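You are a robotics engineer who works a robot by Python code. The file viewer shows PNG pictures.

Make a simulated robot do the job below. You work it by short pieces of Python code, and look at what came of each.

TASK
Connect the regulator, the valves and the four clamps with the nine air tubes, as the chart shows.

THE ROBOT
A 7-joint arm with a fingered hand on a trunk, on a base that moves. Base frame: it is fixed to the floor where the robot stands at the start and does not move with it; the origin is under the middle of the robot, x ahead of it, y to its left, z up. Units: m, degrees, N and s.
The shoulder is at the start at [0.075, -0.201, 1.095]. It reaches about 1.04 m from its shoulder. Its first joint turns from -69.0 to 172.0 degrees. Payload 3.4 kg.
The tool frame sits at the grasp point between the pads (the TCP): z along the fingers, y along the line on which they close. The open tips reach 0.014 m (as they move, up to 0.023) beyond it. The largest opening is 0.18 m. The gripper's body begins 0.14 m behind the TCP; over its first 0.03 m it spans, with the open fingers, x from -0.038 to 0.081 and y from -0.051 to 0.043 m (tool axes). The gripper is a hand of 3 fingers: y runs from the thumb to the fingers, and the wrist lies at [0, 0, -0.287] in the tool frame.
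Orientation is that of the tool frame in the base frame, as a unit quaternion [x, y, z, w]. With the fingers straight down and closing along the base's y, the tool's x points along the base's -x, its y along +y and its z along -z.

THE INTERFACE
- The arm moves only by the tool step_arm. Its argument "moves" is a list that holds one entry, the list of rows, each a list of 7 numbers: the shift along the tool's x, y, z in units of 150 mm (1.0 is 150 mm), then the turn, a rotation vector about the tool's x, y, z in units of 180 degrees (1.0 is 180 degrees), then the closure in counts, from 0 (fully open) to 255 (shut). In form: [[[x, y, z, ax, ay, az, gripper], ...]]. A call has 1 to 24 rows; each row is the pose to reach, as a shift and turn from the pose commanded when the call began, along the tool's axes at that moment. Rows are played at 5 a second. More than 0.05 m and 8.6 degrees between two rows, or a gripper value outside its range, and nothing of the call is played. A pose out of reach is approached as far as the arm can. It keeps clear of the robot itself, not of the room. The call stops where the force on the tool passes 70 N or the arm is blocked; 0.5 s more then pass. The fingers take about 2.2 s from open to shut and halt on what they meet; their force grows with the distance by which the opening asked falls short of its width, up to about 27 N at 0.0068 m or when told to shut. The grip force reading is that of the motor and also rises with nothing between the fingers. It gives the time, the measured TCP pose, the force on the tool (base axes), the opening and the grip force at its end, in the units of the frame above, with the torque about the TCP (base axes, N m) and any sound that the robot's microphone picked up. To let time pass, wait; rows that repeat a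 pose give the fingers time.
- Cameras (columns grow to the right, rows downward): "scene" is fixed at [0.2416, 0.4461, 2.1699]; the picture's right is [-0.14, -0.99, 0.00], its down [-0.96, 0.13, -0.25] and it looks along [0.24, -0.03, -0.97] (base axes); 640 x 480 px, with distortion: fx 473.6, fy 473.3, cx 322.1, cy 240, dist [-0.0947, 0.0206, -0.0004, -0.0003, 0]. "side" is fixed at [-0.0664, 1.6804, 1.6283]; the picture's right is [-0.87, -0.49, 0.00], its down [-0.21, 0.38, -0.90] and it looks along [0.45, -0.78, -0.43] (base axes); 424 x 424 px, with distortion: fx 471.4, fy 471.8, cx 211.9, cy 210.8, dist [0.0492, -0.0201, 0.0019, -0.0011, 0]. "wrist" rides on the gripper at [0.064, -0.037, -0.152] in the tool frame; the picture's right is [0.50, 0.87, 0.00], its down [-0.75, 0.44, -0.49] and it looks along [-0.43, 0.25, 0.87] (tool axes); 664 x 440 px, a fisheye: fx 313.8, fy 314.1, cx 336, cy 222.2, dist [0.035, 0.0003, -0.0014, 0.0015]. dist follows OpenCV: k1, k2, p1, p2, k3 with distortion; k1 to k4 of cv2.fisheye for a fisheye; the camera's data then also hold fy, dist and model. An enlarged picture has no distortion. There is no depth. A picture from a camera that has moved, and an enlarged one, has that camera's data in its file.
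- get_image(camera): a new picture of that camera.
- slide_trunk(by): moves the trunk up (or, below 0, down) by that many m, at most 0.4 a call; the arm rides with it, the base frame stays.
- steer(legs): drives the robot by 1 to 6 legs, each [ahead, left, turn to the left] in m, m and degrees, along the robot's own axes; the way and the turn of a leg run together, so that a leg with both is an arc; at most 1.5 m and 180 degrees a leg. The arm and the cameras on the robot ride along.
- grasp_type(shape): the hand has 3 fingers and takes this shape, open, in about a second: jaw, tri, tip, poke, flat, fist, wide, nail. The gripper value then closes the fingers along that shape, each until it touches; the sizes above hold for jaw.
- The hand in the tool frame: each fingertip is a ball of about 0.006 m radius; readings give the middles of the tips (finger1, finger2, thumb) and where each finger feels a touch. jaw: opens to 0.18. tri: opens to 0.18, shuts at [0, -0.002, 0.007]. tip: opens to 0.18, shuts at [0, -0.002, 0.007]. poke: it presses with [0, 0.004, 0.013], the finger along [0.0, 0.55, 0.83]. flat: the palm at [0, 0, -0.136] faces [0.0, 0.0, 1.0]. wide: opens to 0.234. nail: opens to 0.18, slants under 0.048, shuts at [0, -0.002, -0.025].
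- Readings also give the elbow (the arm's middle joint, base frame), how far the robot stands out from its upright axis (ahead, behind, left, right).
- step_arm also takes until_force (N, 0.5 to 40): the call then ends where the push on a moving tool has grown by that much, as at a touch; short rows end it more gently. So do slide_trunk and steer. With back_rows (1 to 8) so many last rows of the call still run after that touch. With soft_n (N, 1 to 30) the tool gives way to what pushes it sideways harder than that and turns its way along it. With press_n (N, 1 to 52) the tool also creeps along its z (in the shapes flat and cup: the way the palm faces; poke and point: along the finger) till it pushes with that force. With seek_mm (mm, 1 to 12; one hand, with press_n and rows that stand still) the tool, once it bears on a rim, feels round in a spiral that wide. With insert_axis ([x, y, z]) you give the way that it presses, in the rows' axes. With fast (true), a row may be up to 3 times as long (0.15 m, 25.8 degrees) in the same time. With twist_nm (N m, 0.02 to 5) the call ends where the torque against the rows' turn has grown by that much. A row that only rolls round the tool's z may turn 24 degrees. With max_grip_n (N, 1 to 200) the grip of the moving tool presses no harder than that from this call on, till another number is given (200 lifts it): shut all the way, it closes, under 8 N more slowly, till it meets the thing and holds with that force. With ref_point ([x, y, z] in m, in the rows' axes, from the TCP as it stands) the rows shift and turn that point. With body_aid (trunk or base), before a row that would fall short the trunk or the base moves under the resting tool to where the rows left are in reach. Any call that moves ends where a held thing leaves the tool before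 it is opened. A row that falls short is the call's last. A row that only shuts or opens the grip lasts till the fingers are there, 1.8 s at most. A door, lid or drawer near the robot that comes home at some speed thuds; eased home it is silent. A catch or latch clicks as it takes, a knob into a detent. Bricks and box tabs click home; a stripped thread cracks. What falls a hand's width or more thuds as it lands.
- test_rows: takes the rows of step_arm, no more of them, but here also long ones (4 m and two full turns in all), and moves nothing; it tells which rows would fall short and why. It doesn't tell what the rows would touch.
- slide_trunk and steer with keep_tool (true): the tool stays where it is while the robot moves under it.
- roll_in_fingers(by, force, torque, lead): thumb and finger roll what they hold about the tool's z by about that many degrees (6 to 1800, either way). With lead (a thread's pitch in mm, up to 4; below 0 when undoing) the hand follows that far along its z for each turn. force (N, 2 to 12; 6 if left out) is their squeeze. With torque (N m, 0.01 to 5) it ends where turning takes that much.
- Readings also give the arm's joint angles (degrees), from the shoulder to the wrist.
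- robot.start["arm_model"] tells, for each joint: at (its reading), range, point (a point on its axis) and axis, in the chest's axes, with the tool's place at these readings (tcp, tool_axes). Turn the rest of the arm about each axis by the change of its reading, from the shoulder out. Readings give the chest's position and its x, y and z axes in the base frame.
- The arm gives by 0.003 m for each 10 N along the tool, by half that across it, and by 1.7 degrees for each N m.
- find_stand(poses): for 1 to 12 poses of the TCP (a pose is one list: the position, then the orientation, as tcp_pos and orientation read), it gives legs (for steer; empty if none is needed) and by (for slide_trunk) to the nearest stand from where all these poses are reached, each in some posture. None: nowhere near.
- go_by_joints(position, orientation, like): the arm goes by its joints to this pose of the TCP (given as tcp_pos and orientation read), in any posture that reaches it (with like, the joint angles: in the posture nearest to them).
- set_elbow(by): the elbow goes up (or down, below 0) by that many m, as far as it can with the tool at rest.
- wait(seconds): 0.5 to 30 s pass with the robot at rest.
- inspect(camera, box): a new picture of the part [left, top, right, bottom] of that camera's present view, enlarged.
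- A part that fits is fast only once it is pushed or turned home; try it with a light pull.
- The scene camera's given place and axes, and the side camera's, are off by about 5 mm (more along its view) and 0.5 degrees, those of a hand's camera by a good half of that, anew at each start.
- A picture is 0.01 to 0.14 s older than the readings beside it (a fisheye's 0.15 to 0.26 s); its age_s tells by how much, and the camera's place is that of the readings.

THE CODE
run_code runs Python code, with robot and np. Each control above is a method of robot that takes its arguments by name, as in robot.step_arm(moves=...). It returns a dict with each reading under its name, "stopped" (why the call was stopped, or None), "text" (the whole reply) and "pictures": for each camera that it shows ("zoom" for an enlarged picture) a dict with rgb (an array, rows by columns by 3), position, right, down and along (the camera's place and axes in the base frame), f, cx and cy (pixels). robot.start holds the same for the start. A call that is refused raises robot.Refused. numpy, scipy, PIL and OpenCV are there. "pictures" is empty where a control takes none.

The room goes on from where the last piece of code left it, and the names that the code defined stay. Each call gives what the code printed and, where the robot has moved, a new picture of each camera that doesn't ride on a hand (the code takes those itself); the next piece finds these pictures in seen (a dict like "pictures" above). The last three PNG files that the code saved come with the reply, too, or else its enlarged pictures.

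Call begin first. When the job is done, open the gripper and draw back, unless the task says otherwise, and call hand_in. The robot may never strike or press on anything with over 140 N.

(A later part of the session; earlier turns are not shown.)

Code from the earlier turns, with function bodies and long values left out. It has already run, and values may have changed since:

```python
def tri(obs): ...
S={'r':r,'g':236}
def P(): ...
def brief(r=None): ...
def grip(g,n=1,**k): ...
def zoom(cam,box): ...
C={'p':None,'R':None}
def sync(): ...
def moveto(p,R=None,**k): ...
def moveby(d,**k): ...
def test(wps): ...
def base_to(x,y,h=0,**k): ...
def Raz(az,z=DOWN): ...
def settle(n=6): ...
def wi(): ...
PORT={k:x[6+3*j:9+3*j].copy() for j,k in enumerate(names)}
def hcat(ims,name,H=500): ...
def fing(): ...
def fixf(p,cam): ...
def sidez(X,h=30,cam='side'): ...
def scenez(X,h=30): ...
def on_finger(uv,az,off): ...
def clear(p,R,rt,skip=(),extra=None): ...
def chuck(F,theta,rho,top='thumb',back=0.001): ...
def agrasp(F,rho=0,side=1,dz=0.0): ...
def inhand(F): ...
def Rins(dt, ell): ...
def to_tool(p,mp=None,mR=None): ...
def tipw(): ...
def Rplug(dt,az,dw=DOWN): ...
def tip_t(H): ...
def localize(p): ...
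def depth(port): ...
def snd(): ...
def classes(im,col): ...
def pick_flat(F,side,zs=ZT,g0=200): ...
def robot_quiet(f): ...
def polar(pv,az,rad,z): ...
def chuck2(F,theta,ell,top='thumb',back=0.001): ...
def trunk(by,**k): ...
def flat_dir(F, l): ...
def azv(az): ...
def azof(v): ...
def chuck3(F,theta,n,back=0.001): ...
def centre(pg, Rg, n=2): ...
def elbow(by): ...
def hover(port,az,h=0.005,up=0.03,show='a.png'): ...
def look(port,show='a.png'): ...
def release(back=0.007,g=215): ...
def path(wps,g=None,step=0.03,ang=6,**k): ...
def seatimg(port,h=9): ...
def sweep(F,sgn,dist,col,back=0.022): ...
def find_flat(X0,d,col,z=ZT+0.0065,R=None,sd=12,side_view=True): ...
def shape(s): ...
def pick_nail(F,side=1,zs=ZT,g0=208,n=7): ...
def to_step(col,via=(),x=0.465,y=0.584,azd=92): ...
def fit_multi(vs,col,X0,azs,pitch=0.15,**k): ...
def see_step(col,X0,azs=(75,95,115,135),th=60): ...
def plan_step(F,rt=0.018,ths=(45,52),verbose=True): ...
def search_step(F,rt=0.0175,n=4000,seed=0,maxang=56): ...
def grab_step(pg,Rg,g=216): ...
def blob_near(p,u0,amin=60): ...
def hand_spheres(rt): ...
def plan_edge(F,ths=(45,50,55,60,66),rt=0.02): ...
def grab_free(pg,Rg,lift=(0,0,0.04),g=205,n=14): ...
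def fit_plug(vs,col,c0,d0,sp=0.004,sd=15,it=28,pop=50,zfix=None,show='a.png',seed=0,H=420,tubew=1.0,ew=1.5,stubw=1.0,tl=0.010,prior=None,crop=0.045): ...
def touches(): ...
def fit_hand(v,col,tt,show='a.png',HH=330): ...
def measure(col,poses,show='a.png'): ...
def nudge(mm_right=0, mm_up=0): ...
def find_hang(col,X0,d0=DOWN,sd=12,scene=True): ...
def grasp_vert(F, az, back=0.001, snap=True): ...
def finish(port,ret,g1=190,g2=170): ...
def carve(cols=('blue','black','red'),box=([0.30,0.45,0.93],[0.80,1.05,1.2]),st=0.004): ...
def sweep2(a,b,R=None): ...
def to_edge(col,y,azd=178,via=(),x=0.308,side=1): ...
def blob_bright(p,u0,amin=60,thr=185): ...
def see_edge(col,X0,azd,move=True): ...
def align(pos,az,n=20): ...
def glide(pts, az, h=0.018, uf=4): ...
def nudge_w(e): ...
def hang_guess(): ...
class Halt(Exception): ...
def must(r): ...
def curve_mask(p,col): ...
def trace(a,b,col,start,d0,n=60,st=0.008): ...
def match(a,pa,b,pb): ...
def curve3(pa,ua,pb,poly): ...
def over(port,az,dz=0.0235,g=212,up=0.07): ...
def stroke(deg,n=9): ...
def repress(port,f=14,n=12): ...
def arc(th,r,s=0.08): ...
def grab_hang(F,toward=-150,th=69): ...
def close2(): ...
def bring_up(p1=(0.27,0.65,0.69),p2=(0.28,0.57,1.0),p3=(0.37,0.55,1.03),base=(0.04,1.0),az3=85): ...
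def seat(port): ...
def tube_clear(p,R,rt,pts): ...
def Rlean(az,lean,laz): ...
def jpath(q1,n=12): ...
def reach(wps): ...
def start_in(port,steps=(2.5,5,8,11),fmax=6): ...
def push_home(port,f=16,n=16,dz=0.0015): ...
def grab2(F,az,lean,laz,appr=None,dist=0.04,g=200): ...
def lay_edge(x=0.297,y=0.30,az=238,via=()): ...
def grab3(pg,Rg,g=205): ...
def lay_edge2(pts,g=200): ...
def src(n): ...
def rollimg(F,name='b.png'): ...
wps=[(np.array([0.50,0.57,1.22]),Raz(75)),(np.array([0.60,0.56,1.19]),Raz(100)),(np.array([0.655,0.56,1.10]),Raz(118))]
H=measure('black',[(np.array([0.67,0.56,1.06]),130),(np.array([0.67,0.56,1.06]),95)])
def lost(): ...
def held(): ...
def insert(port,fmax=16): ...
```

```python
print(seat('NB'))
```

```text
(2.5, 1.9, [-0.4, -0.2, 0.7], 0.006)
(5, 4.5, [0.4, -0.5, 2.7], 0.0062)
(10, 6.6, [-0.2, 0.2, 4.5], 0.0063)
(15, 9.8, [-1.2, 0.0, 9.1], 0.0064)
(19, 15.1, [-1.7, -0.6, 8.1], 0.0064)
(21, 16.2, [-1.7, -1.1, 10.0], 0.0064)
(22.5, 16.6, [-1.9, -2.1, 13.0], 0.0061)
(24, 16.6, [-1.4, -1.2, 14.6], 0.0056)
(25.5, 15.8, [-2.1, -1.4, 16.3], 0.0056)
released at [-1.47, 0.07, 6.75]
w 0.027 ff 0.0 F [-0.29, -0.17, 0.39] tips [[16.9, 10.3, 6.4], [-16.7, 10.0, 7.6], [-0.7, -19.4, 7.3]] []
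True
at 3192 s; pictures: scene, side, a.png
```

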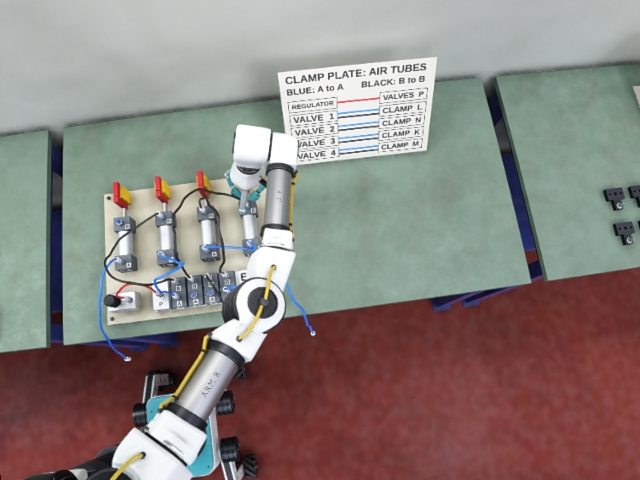

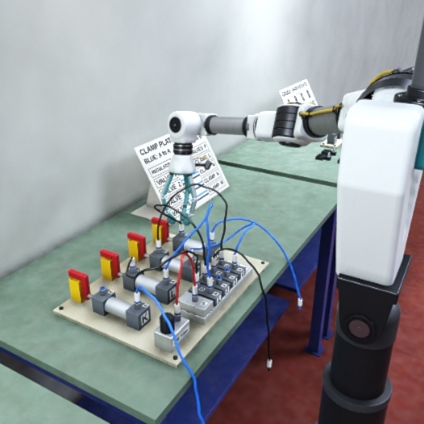

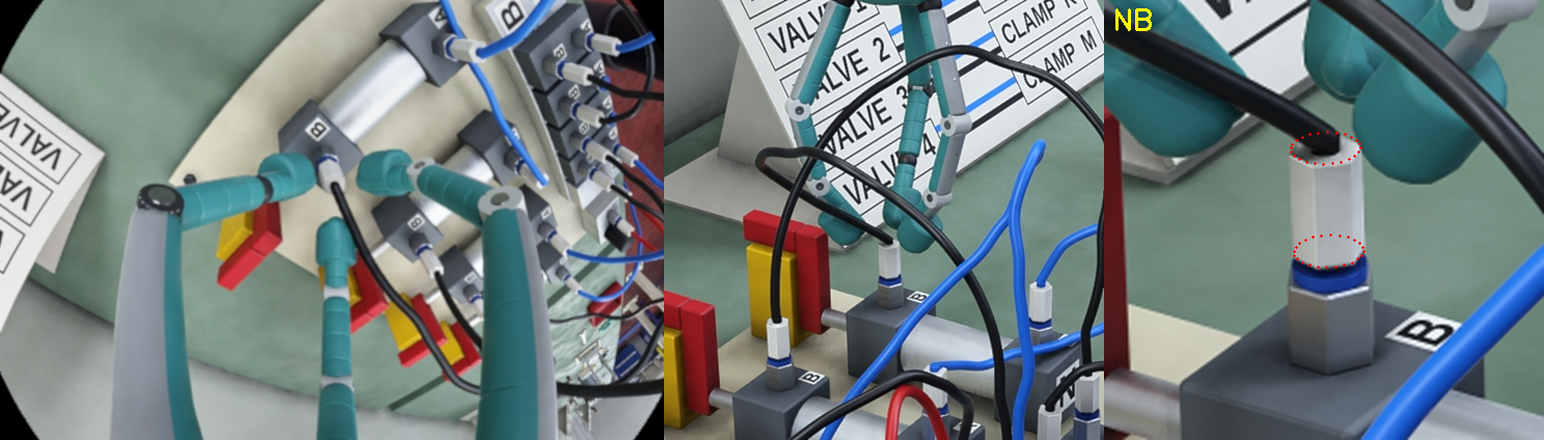

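```python
must(moveby([0,-0.004,0.025],step=0.006,until_force=2.5))
must(moveby([-0.01,-0.05,0.04],step=0.008,until_force=2.5))
must(moveby([-0.03,-0.02,0.12],step=0.012,until_force=2.5)); settle()
wps=[(np.array([0.42,0.42,1.2]),Raz(85)),(np.array([0.30,0.42,1.15]),Raz(70))]
reach(wps); must(path(wps,g=200,step=0.025,ang=7))
base_to(-0.22,1.08); settle(10); sync(); brief(); print(S['r']['chest position'],S['r']['elbow'])
s=fixf(zoom('side',[100,170,320,390]),'side'); k=fixf(zoom('scene',[80,160,360,370]),'scene')
hcat([s,k],'a.png',640); hcat([seatimg(p_) for p_ in ('NB','2B','MB')],'b.png',360)
```

```text
t 3211.2 pos [0.0498, 0.5239, 1.1504] q [0.173, 0.985, -0.002, 0.002] F [0.4, 0.3, -0.6] [-0.08, -0.06, 0.0] w 0.0399 ff 0.1 J [52.6, 115.2, -66.2, 109.4, -79.7, 75.0, 106.6] stop None
[-0.2205, 1.0723, 1.4316] [-0.3003, 0.5205, 1.527]
at 3211 s; pictures: scene, side, a.png, b.png
```

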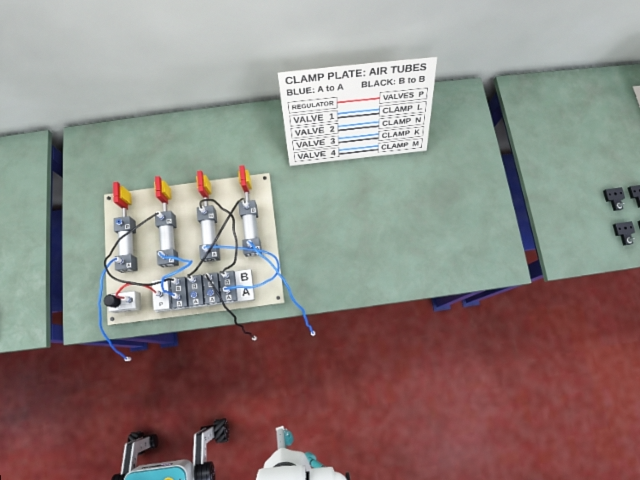

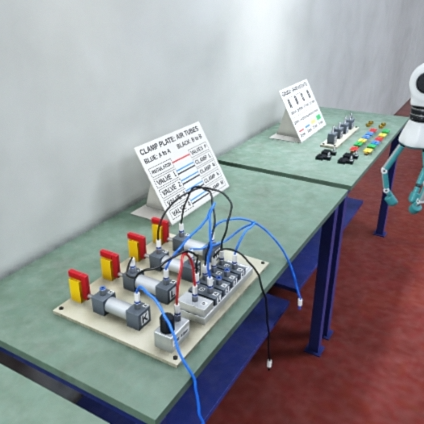

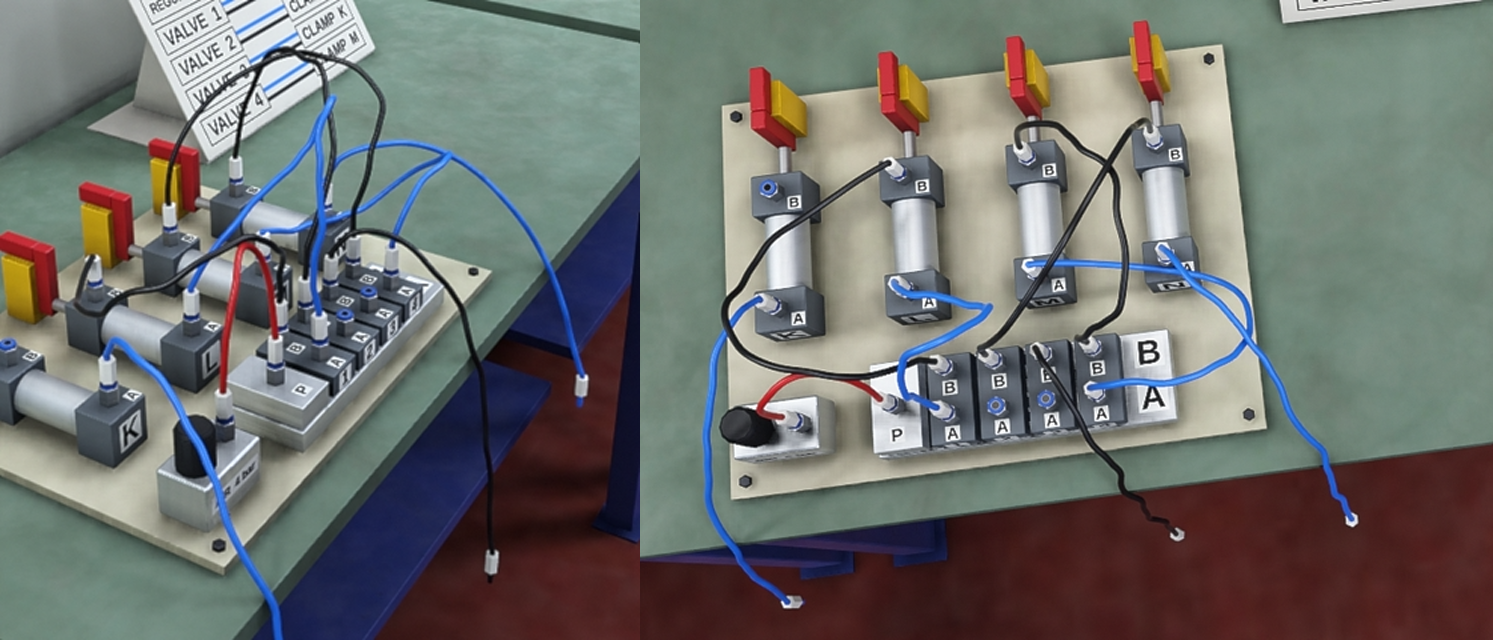

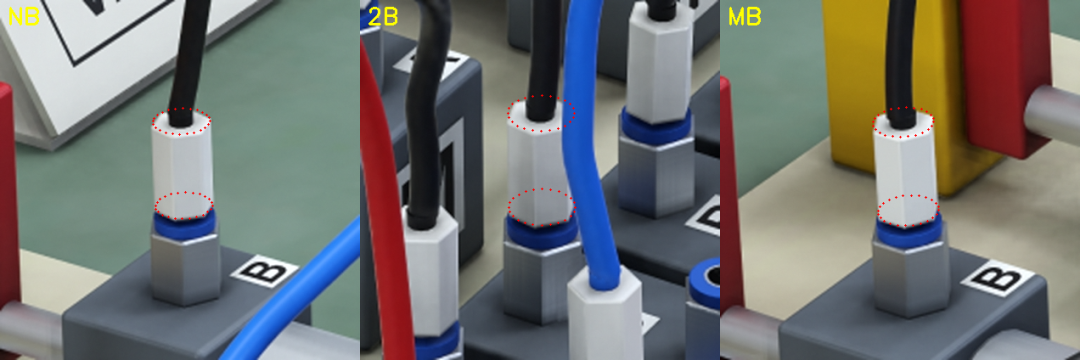

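```python
ks=424/640; kk=480/640
Xh,e=tri([(s,np.array([491,562])*ks),(k,(np.array([1177,534])-[640,0])*kk)]); print(Xh,e)
must(moveto([0.2,0.56,1.1],Raz(50),step=0.025,ang=7)); trunk(-0.2)
Rl=Rlean(35,22,205); wps=[(Xh+[-0.06,-0.025,0.085],Rl)]; reach(wps+[(Xh+[0,0,0.007],Rl)])
must(path(wps,g=170,step=0.018,ang=5)); settle(); brief()
F=find_hang('black',Xh,scene=True); print(azof(F['a'])%60)
hcat([scenez(F['c'],6),sidez(F['c'],9)],'b.png',400)
```

```text
[0.3296 0.6438 0.5954] [7.634558558983026e-05, 7.634558558978886e-05]
t 3220.1 pos [0.2693, 0.6189, 0.68] q [0.45, 0.873, 0.15, 0.118] F [0.1, 0.3, 0.0] [-0.04, 0.15, 0.05] w 0.0599 ff 0.1 J [20.5, 76.8, -50.1, 84.7, -90.7, 37.5, 143.3] stop None
[0.329  0.6445 0.5955] [0.0004796300514214022, 0.0004796300514216821]
{'c': array([0.3292, 0.6442, 0.5972]), 'd': array([-0.0041,  0.0177, -0.9998]), 'a': array([0.946 , 0.3241, 0.0019]), 'b': array([ 0.3241, -0.9459, -0.0181]), 's': 687}
18.9
at 3220 s; pictures: scene, side, a.png, b.png
```

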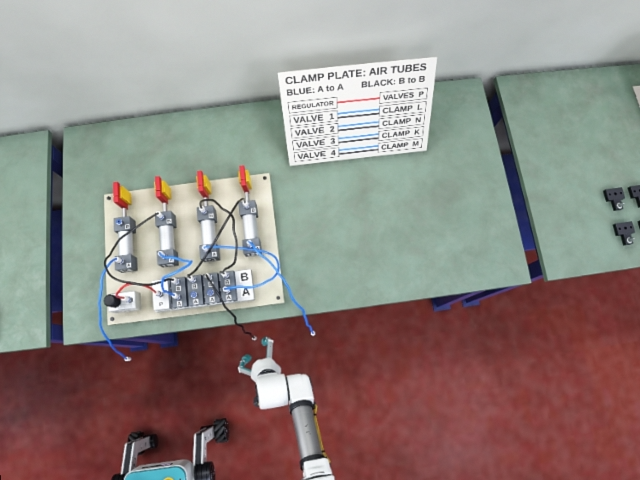

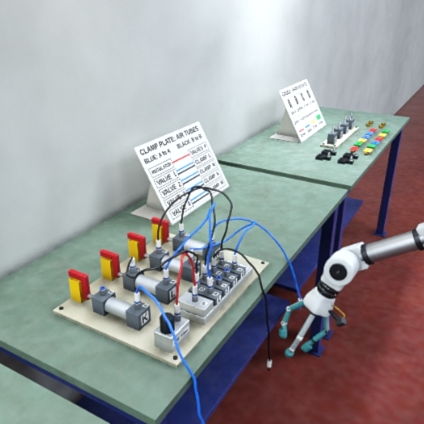

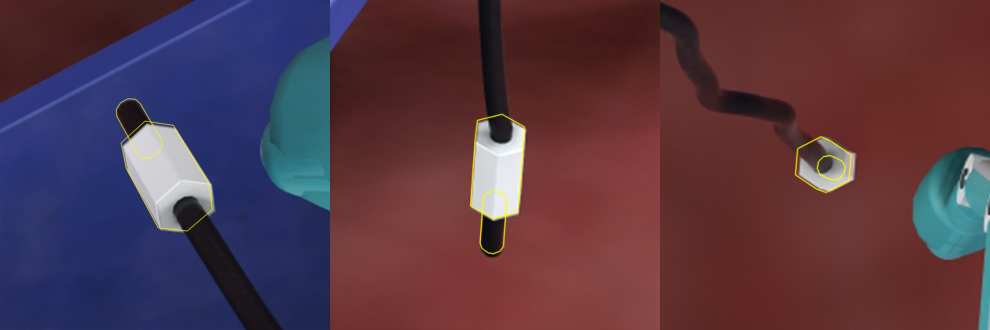

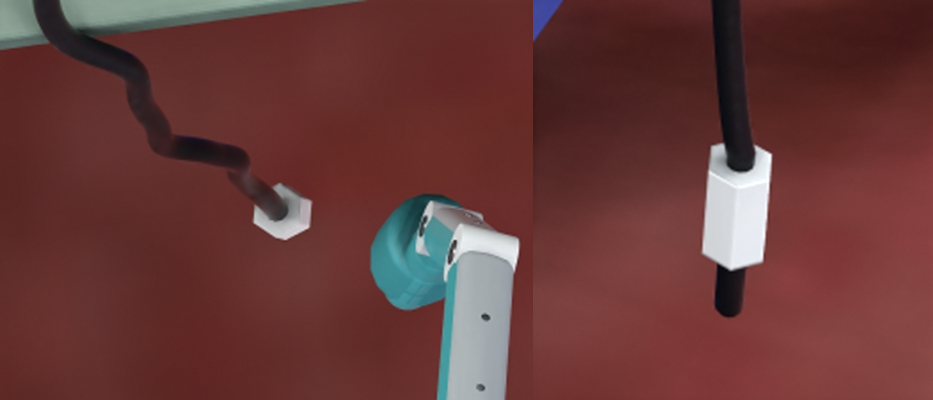

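```python
Rg=Rlean(48,20,220); pg=F['c']-0.007*Rg[:,2]; print(clear(pg,Rg,0.02))
grab2(F,48,20,220,g=198); fing()
print(close2())
```

```text
(0.0424, 'table', 47)
off [ 0.5029 -0.6089 -0.1426]
t 3230.2 pos [0.3283, 0.6425, 0.6049] q [0.352, 0.92, 0.151, 0.083] F [0.8, 0.7, 0.6] [0.08, -0.12, -0.1] w 0.0301 ff 0.0 J [29.8, 58.5, -51.4, 61.3, -89.3, 47.2, 118.2] stop None
w 0.0301 ff 0.0 F [0.08, -0.12, -0.1] tips [[19.1, 9.6, 7.2], [-17.7, 11.2, 7.1], [-0.2, -22.6, 7.1]] []
w 0.0088 ff 6.9 F [-0.11, -0.19, 0.03] tips [[8.6, 5.2, 6.6], [-10.5, 6.0, 6.8], [0.3, -7.8, 7.2]] ['touch: [[0.0054, 0.0032, 0.0073], [-0.0065, 0.0041, 0.0063], [-0.0008, -0.0043, 0.0074]]']
w 0.0103 ff 13.0 F [-0.12, -0.03, 0.02] tips [[7.6, 5.1, 6.6], [-10.3, 5.6, 5.7], [0.4, -8.0, 6.6]] ['touch: [[0.0052, 0.0027, 0.0068], [-0.0069, 0.0041, 0.0067], [0.0001, -0.0039, 0.007]]']
True
at 3233 s; pictures: scene, side, b.png, a.png
```

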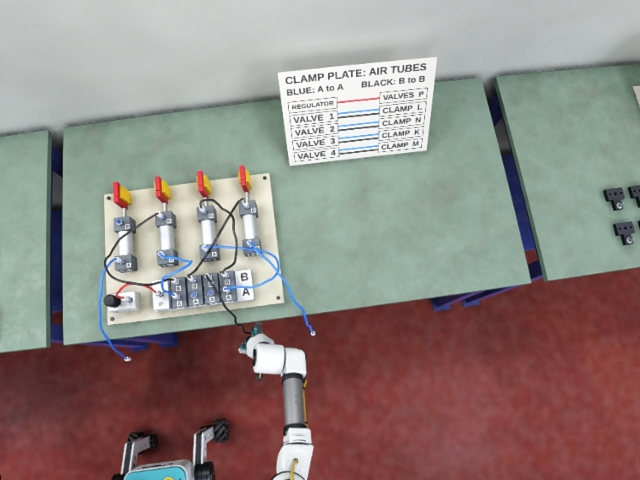

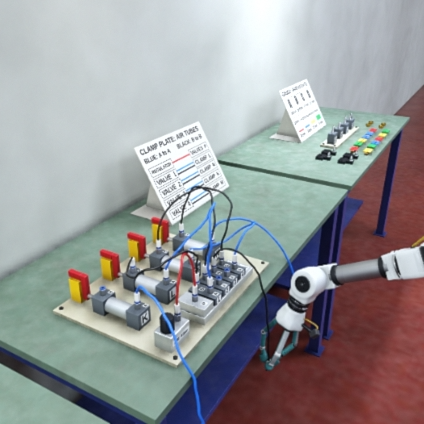

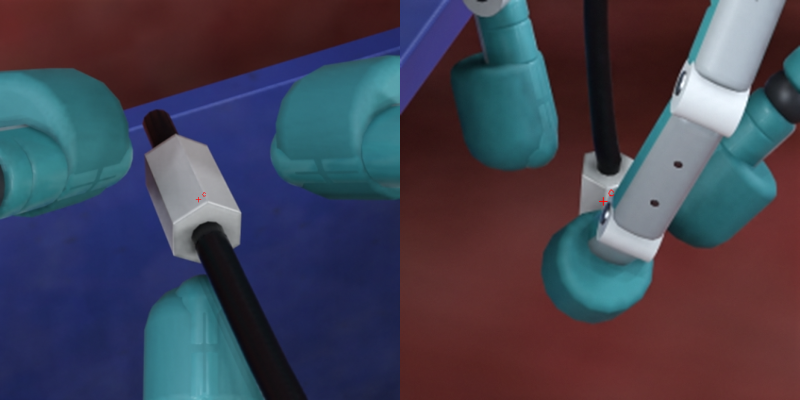

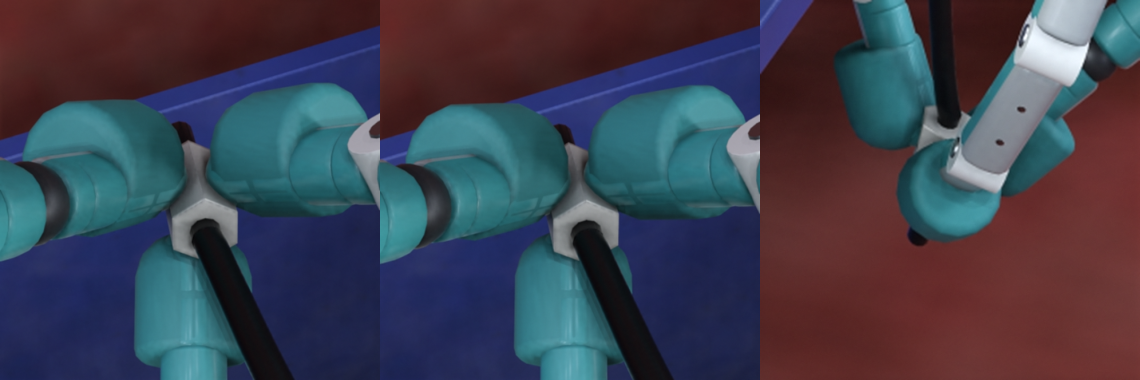

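```python
must(moveto(C['p']+[-0.04,-0.005,0.03],Rlean(35,20,210),step=0.008,ang=4,until_force=4))
wps=[(np.array([0.255,0.635,0.72]),Rlean(22,20,202))]; reach(wps); must(path(wps,step=0.012,ang=4))
trunk(0.2); fing()
wps=[(np.array([0.25,0.635,1.04]),Raz(24)),(np.array([0.30,0.60,1.16]),Raz(30)),(np.array([0.39,0.57,1.22]),Raz(48))]; reach(wps)
must(path(wps[:1],step=0.014,ang=4)); i0=wi(); s0=sidez([0.38,0.67,1.02],80)
must(path(wps[1:],step=0.014,ang=4,until_force=3)); settle(); fing(); brief()
hcat([i0,s0],'a.png',440); hcat([wi(),sidez([0.48,0.67,1.08],75)],'b.png',520)
```

```text
w 0.0092 ff 12.9 F [-0.3, 0.0, -0.4] tips [[7.8, 5.4, 6.6], [-10.3, 5.6, 5.7], [0.4, -8.0, 6.6]] ['touch: [[0.005, 0.0031, 0.0068], [-0.0063, 0.0043, 0.0059], [0.0002, -0.0037, 0.0076]]']
w 0.0092 ff 12.4 F [-0.43, 0.09, 0.12] tips [[7.8, 5.4, 6.6], [-10.3, 5.6, 5.7], [0.4, -8.0, 6.6]] ['touch: [[0.0047, 0.0021, 0.0067], [-0.0071, 0.0045, 0.0066], [0.0, -0.0041, 0.0066]]']
t 3254.8 pos [0.3892, 0.5724, 1.2206] q [0.357, 0.934, 0.0, 0.0] F [-0.7, 0.0, -0.7] [-0.43, 0.09, 0.12] w 0.0092 ff 12.4 J [75.5, 53.6, -44.1, 54.7, -118.8, 111.5, 124.3] stop None
    ['touch: [[0.0047, 0.0021, 0.0067], [-0.0071, 0.0045, 0.0066], [0.0, -0.0041, 0.0066]]']
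at 3255 s; pictures: scene, side, a.png, b.png
```

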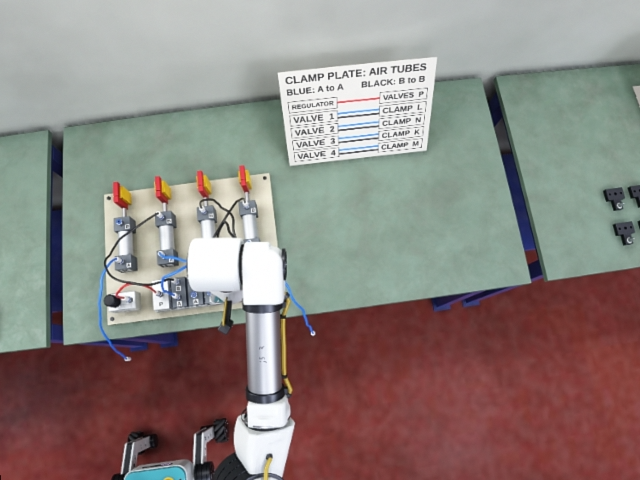

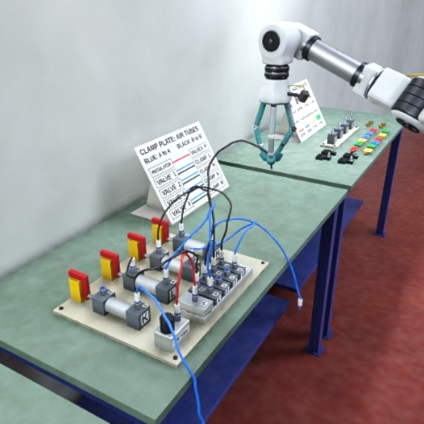

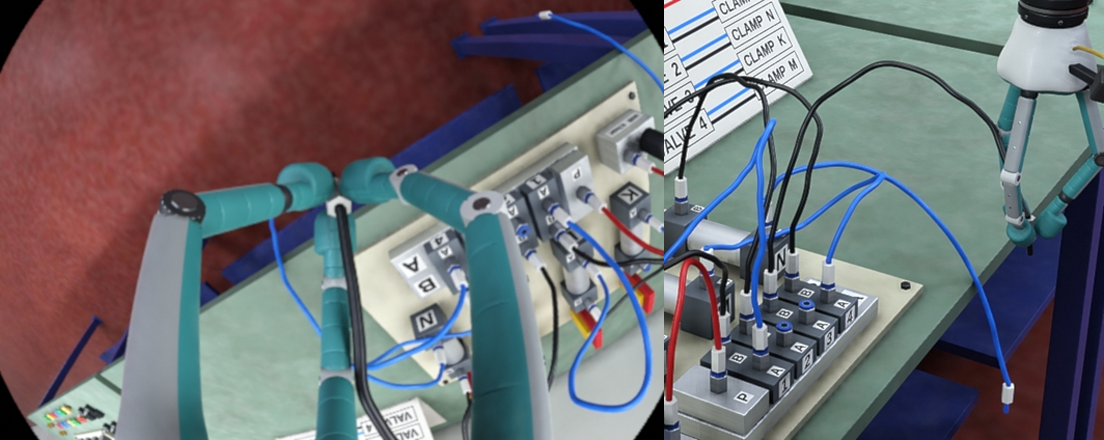

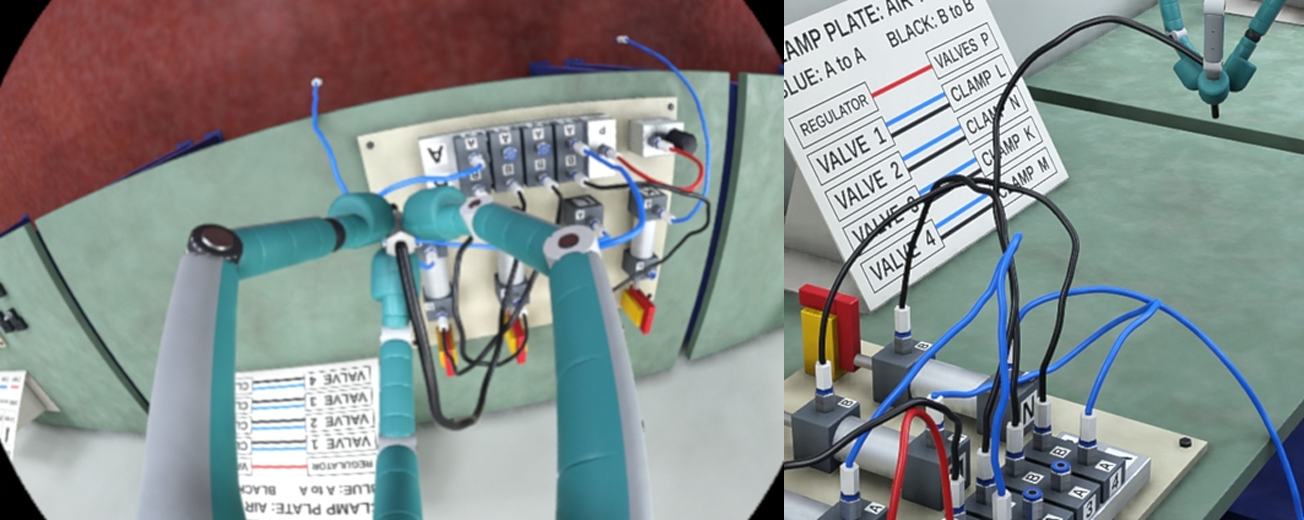

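```python
base_to(0.03,1.10,keep_tool=True); settle(10); sync(); brief(); print(S['r']['chest position'],S['r']['elbow'])
wps=[(np.array([0.49,0.56,1.22]),Raz(62)),(np.array([0.58,0.61,1.225]),Raz(98)),(np.array([0.64,0.70,1.225]),Raz(142))]
reach(wps+[(np.array([0.67,0.80,1.21]),Raz(185)),(np.array([0.68,0.93,1.06]),Raz(225)),(np.array([0.68,0.943,0.94]),Raz(235))])
must(path(wps[:2],step=0.012,ang=4,until_force=3)); i0=wi(); s0=sidez([0.55,0.70,1.10],80)
must(path(wps[2:],step=0.012,ang=4,until_force=3)); settle(); fing(); brief()
hcat([i0,s0],'a.png',440); hcat([wi(),sidez([0.55,0.72,1.10],80)],'b.png',520)
```

```text
t 3261.0 pos [0.3917, 0.5706, 1.2217] q [0.359, 0.933, 0.001, 0.0] F [-0.6, 0.1, 0.3] [-0.26, -0.68, 0.07] w 0.0092 ff 12.6 J [50.0, 99.1, -43.7, 101.3, -83.1, 95.3, 137.4] stop None
    ['touch: [[0.0057, 0.0028, 0.0064], [-0.0071, 0.0041, 0.0061], [-0.0007, -0.0038, 0.0066]]']
[0.0347, 1.0848, 1.4321] [0.0409, 0.5095, 1.4724]
Traceback (most recent call last):
  File "code329", line 3, in <module>
    reach(wps+[(np.array([0.67,0.80,1.21]),Raz(185)),(np.array([0.68,0.93,1.06]),Raz(225)),(np.array([0.68,0.943,0.94]),Raz(235))])
    ~~~~~^^^^^^^^^^^^^^^^^^^^^^^^^^^^^^^^^^^^^^^^^^^^^^^^^^^^^^^^^^^^^^^^^^^^^^^^^^^^^^^^^^^^^^^^^^^^^^^^^^^^^^^^^^^^^^^^^^^^^^^^^^
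  File "code202", line 6, in reach
    if 'every row' not in t: raise Halt(t)
                             ^^^^^^^^^^^^^
Halt: would fall short: row 6 (row 6: joint 5, 7 at its end (1 is at the shoulder); short by 0.048 m and 140.0 degrees; another posture of the arm reaches the last pose; with body_aid the robot looks for a place from which the rows are in reach)
at 3261 s; pictures: scene, side
```

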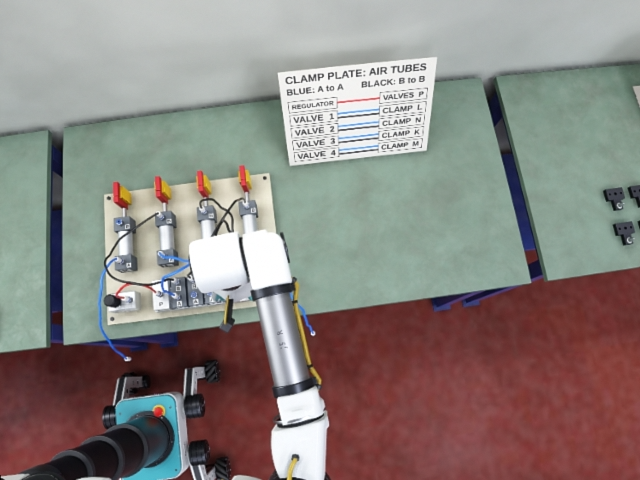

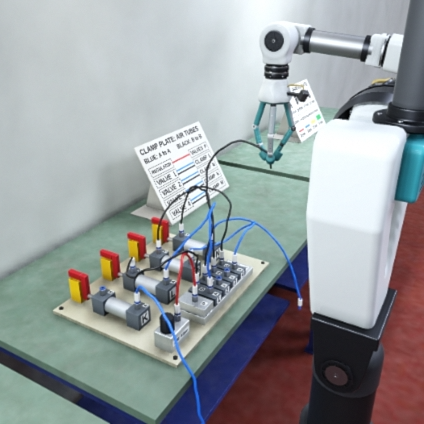

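```python
reach(wps)
must(path(wps[:2],step=0.012,ang=4,until_force=3)); i0=wi(); s0=sidez([0.55,0.70,1.10],80)
must(path(wps[2:],step=0.012,ang=4,until_force=3)); settle(); fing(); brief()
hcat([i0,s0],'a.png',440); hcat([wi(),sidez([0.55,0.72,1.10],80)],'b.png',520)
print(test([(np.array([0.67,0.80,1.21]),Raz(185)),(np.array([0.68,0.93,1.06]),Raz(225)),(np.array([0.68,0.943,0.94]),Raz(235))]))
```

```text
w 0.0092 ff 12.5 F [-0.27, 0.19, -0.39] tips [[7.8, 5.4, 6.6], [-10.1, 5.1, 6.2], [0.4, -8.0, 6.6]] ['touch: [[0.0049, 0.0031, 0.0068], [-0.0071, 0.004, 0.0053], [-0.0007, -0.0039, 0.008]]']
t 3275.1 pos [0.6395, 0.6998, 1.2249] q [-0.437, 0.899, 0.0, 0.001] F [0.3, 0.7, 0.4] [-0.27, 0.19, -0.39] w 0.0092 ff 12.5 J [82.7, 52.9, -61.9, 67.3, -103.5, 108.5, 49.5] stop None
    ['touch: [[0.0049, 0.0031, 0.0068], [-0.0071, 0.004, 0.0053], [-0.0007, -0.0039, 0.008]]']
every row is in reach
fingertips at the last pose, as now bent (base frame): [[0.683, 0.934, 0.933], [0.669, 0.944, 0.934], [0.684, 0.949, 0.934]]
at 3275 s; pictures: scene, side, a.png, b.png
```

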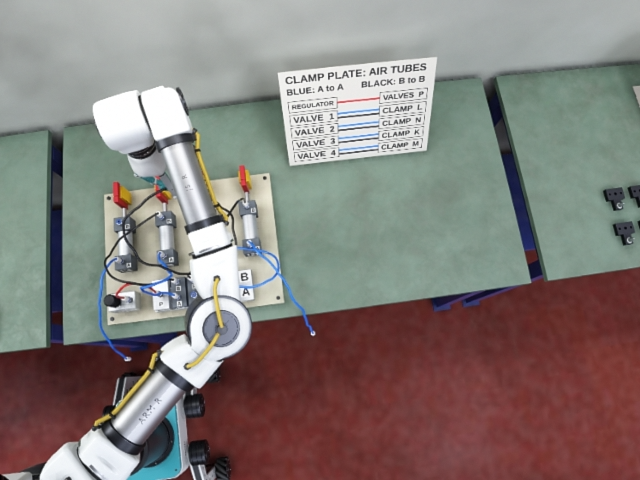

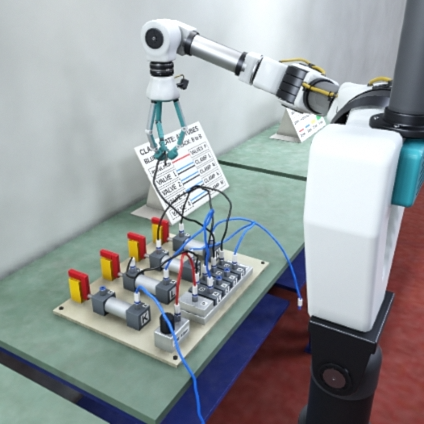

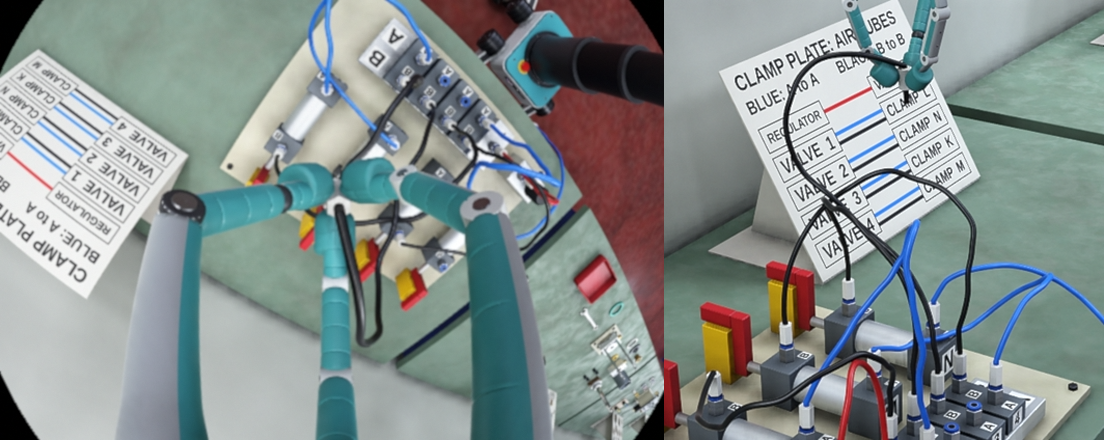

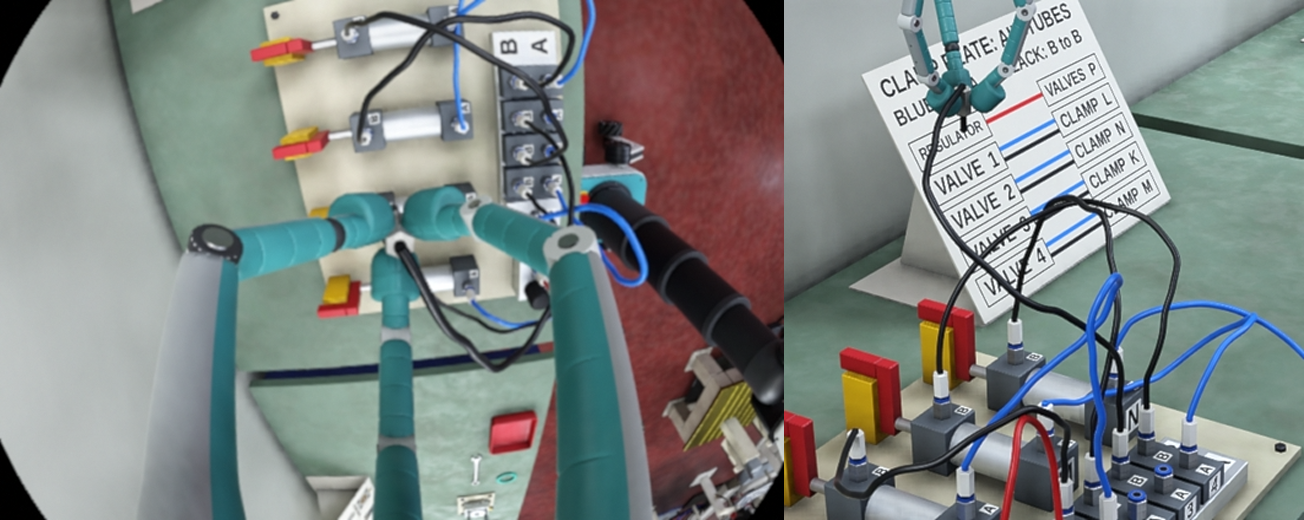

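```python
wps=[(np.array([0.67,0.80,1.20]),Raz(170)),(np.array([0.69,0.89,1.14]),Raz(195)),(np.array([0.69,0.935,1.07]),Raz(205))]
reach(wps); must(path(wps[:1],step=0.012,ang=4,until_force=3)); i0=wi(); s0=sidez([0.58,0.80,1.08],90)
must(path(wps[1:],step=0.012,ang=4,until_force=3)); settle(); fing(); brief()
hcat([i0,s0],'a.png',440); hcat([wi(),sidez([0.58,0.84,1.03],90)],'b.png',520)
```

```text
w 0.0093 ff 12.9 F [-0.3, -0.02, -0.33] tips [[7.8, 5.4, 6.6], [-10.1, 5.1, 6.2], [0.4, -8.0, 6.6]] ['touch: [[0.0051, 0.0036, 0.0071], [-0.0075, 0.0033, 0.0066], [0.0001, -0.0038, 0.0069]]']
t 3289.5 pos [0.6901, 0.9347, 1.0701] q [0.844, -0.536, 0.001, -0.001] F [0.5, -0.1, 0.0] [-0.3, -0.02, -0.33] w 0.0093 ff 12.9 J [74.7, 29.8, -70.5, 62.2, -107.5, 93.7, 4.7] stop None
    ['touch: [[0.0051, 0.0036, 0.0071], [-0.0075, 0.0033, 0.0066], [0.0001, -0.0038, 0.0069]]']
at 3290 s; pictures: scene, side, a.png, b.png
```

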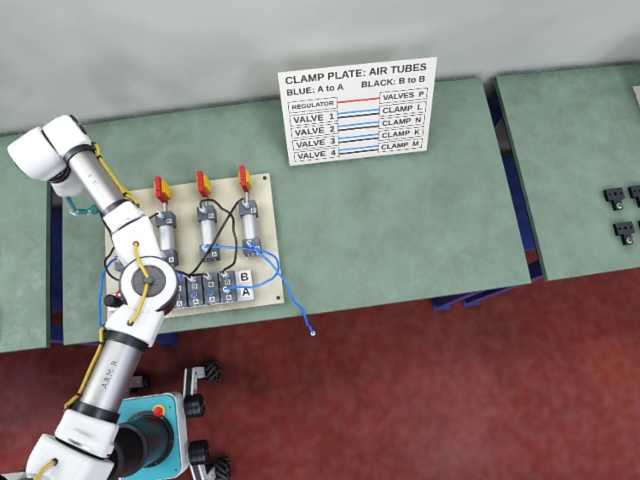

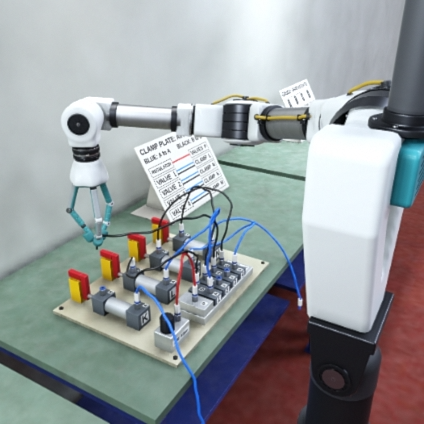

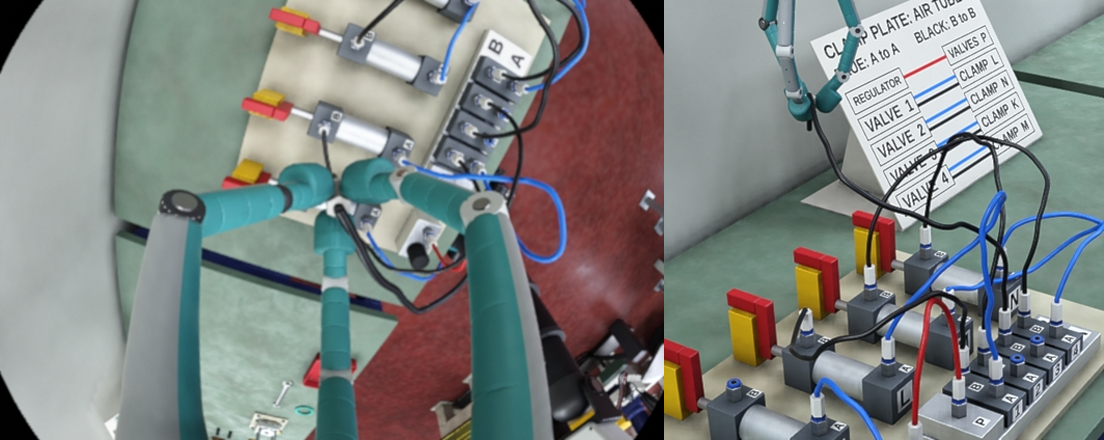

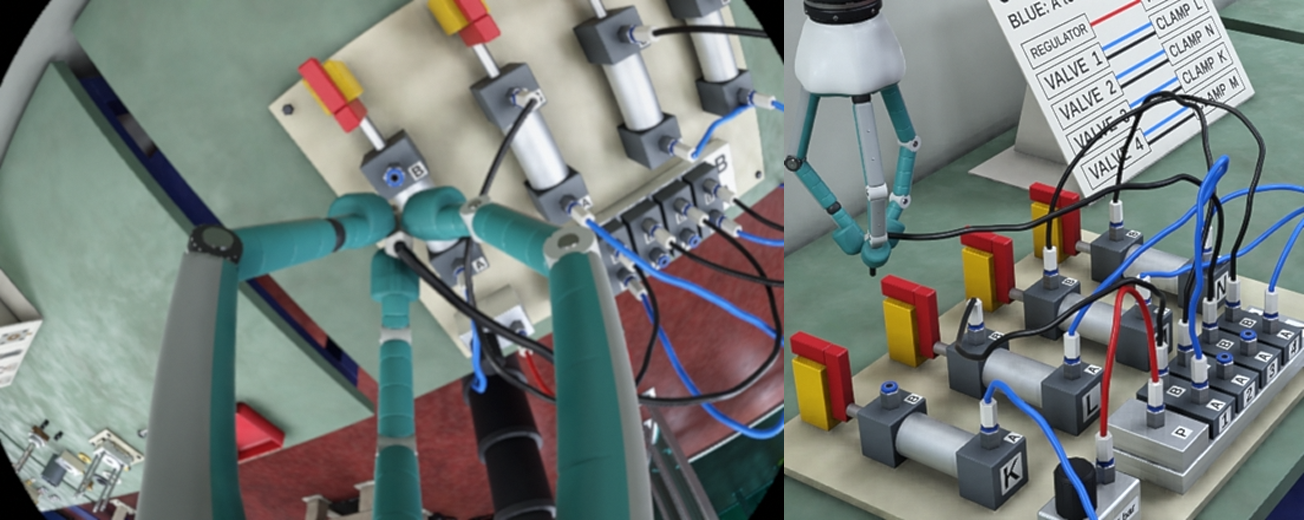

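```python
H=measure('black',[(np.array([0.675,0.935,1.04]),232),(np.array([0.675,0.935,1.04]),258)])
for az in (225,232,240,250):
    Ri=Rplug(H['d'],az); print(az,clear(PORT['KB']-[0,0,0.016]-Ri@tip_t(H),Ri,0.019,skip=('fKB',)))
hcat([wi(),sidez([0.58,0.84,1.03],90)],'b.png',520)
```

```text
c [-1.3356  2.0391  9.2731] d [ 0.0137 -0.1027  0.9946] tilt 6 tip [-0.9664 -0.7339 36.1278] contacts [-0.9167  1.1     6.6   ]
w 0.0093 ff 13.1 F [-0.17, -0.24, -0.08] tips [[7.8, 5.4, 6.6], [-10.1, 5.1, 6.2], [0.4, -8.0, 6.6]] ['touch: [[0.0042, 0.003, 0.0069], [-0.0074, 0.0044, 0.0065], [0.0001, -0.0041, 0.0073]]']
225 (0.0086, 'Kr', 32)
232 (0.0126, 'Kr', 32)
240 (0.0168, 'Kr', 1)
250 (0.013, 'Kr', 2)
at 3294 s; pictures: scene, side, a.png, b.png
```

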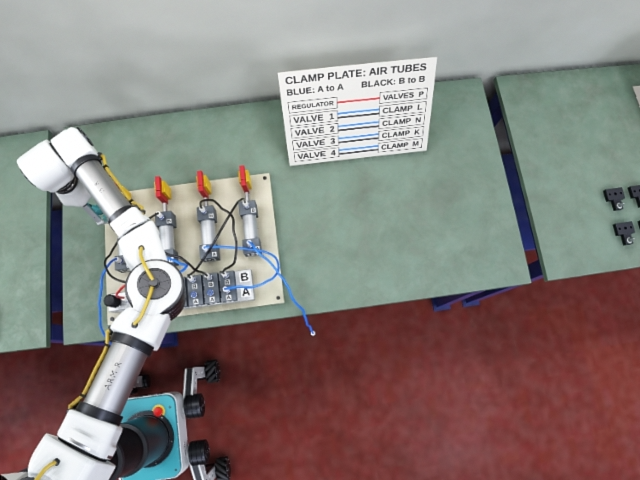

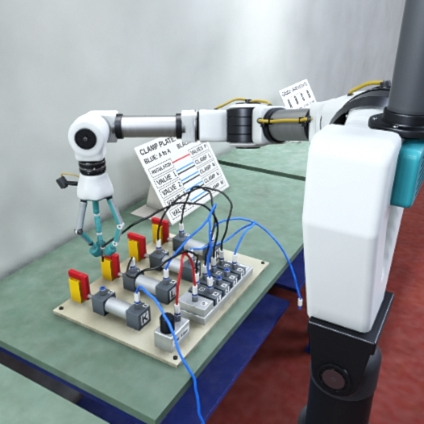

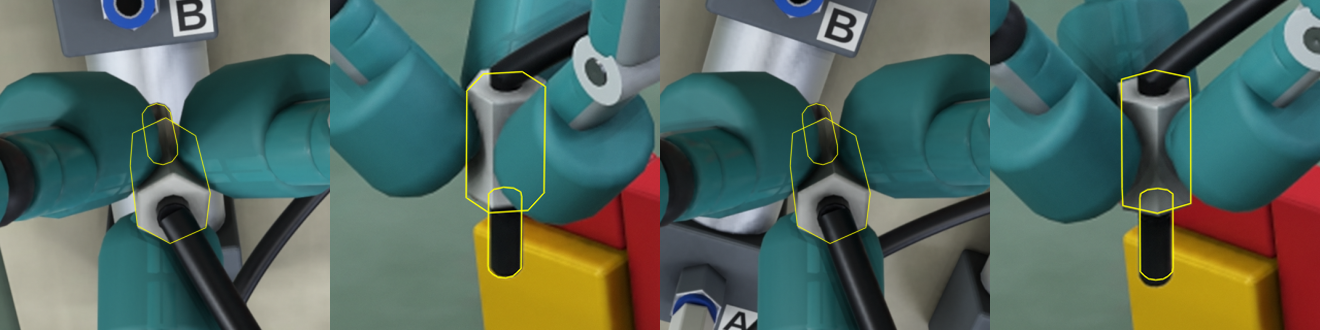

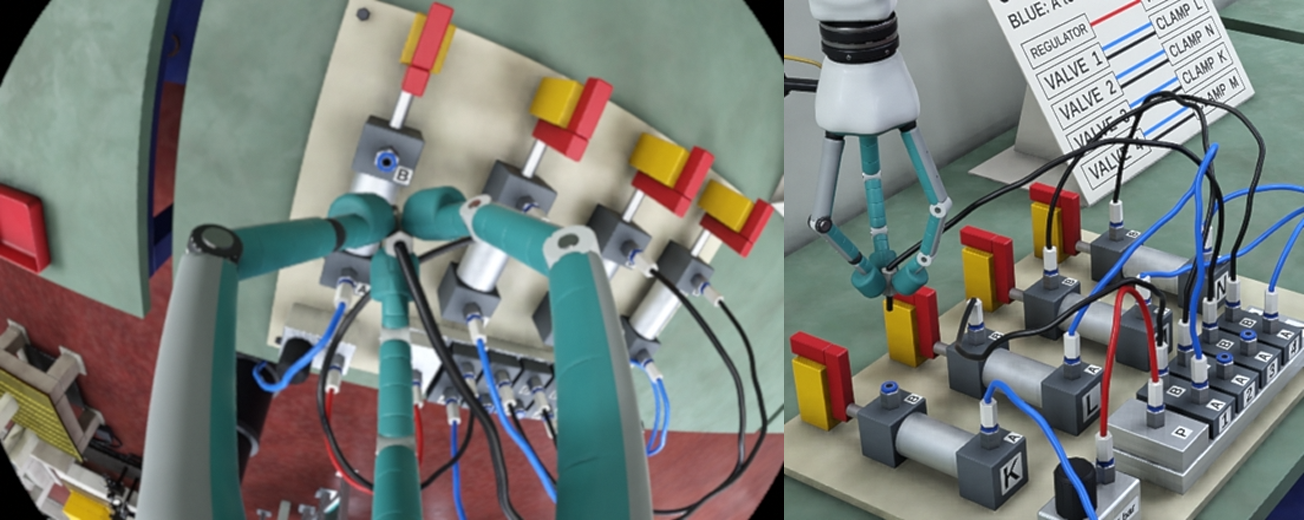

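```python
must(glide([[0.679,0.942,0.98],[*PORT['KB'][:2],0.946]],240,uf=3)); settle(); fing()
a,b=hover('KB',240,up=0); print((P()-C['p'])*1000)
hcat([wi(),sidez([0.58,0.84,1.03],90)],'b.png',520)
```

```text
w 0.0093 ff 13.3 F [0.1, 0.04, -0.51] tips [[7.8, 5.4, 6.6], [-10.1, 5.1, 6.2], [0.4, -8.0, 6.6]] ['touch: [[0.0045, 0.0036, 0.0071], [-0.0069, 0.0027, 0.0063], [-0.0004, -0.004, 0.007]]']
clear (0.0178, 'Kr', 32)
seen 0 offset [-0.1557  1.4465  0.0043] [-0.1557  1.4465  0.0043]
w 0.0093 ff 13.1 F [0.3, 0.34, -0.25] tips [[7.8, 5.4, 6.6], [-10.1, 5.1, 6.2], [0.4, -8.0, 6.6]] ['touch: [[0.0054, 0.0025, 0.0077], [-0.0066, 0.0054, 0.0064], [-0.0001, -0.0036, 0.006]]']
[-0.0557 -0.4535 -0.5957]
at 3300 s; pictures: scene, side, a.png, b.png
```

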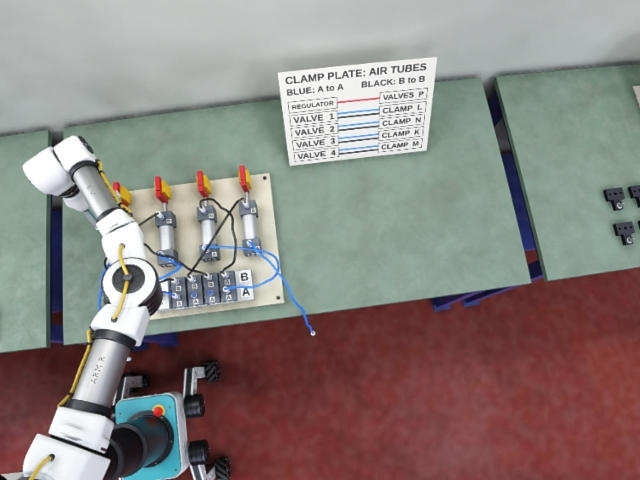

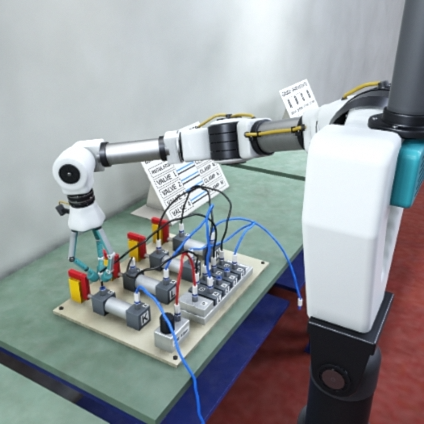

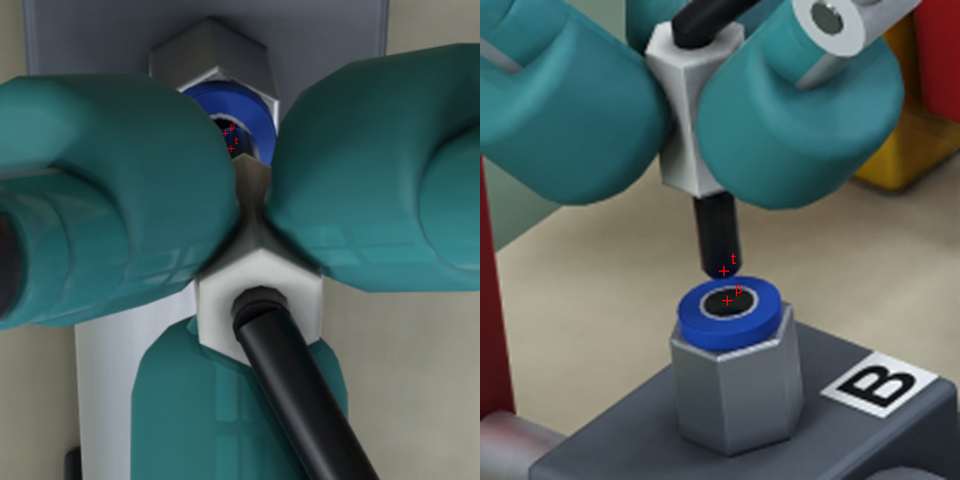

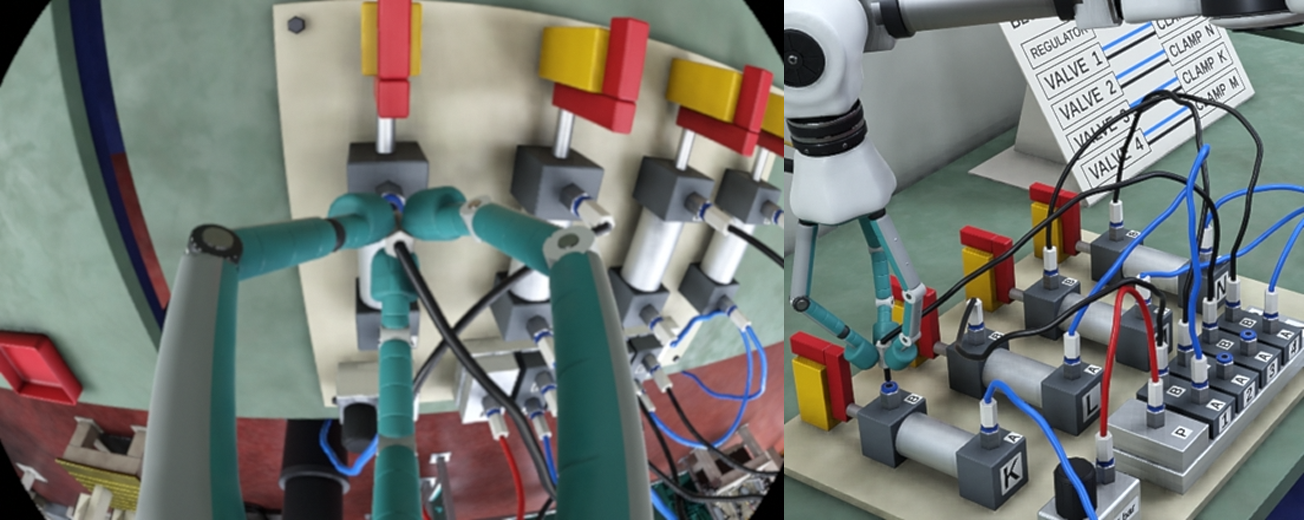

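```python
nudge_w([1.4,-0.7,0]); print((P()-C['p'])*1000); a,b=look('KB')
```

```text
[ 0.3443 -1.3535  0.9043]
at 3301 s; pictures: scene, side, a.png
```

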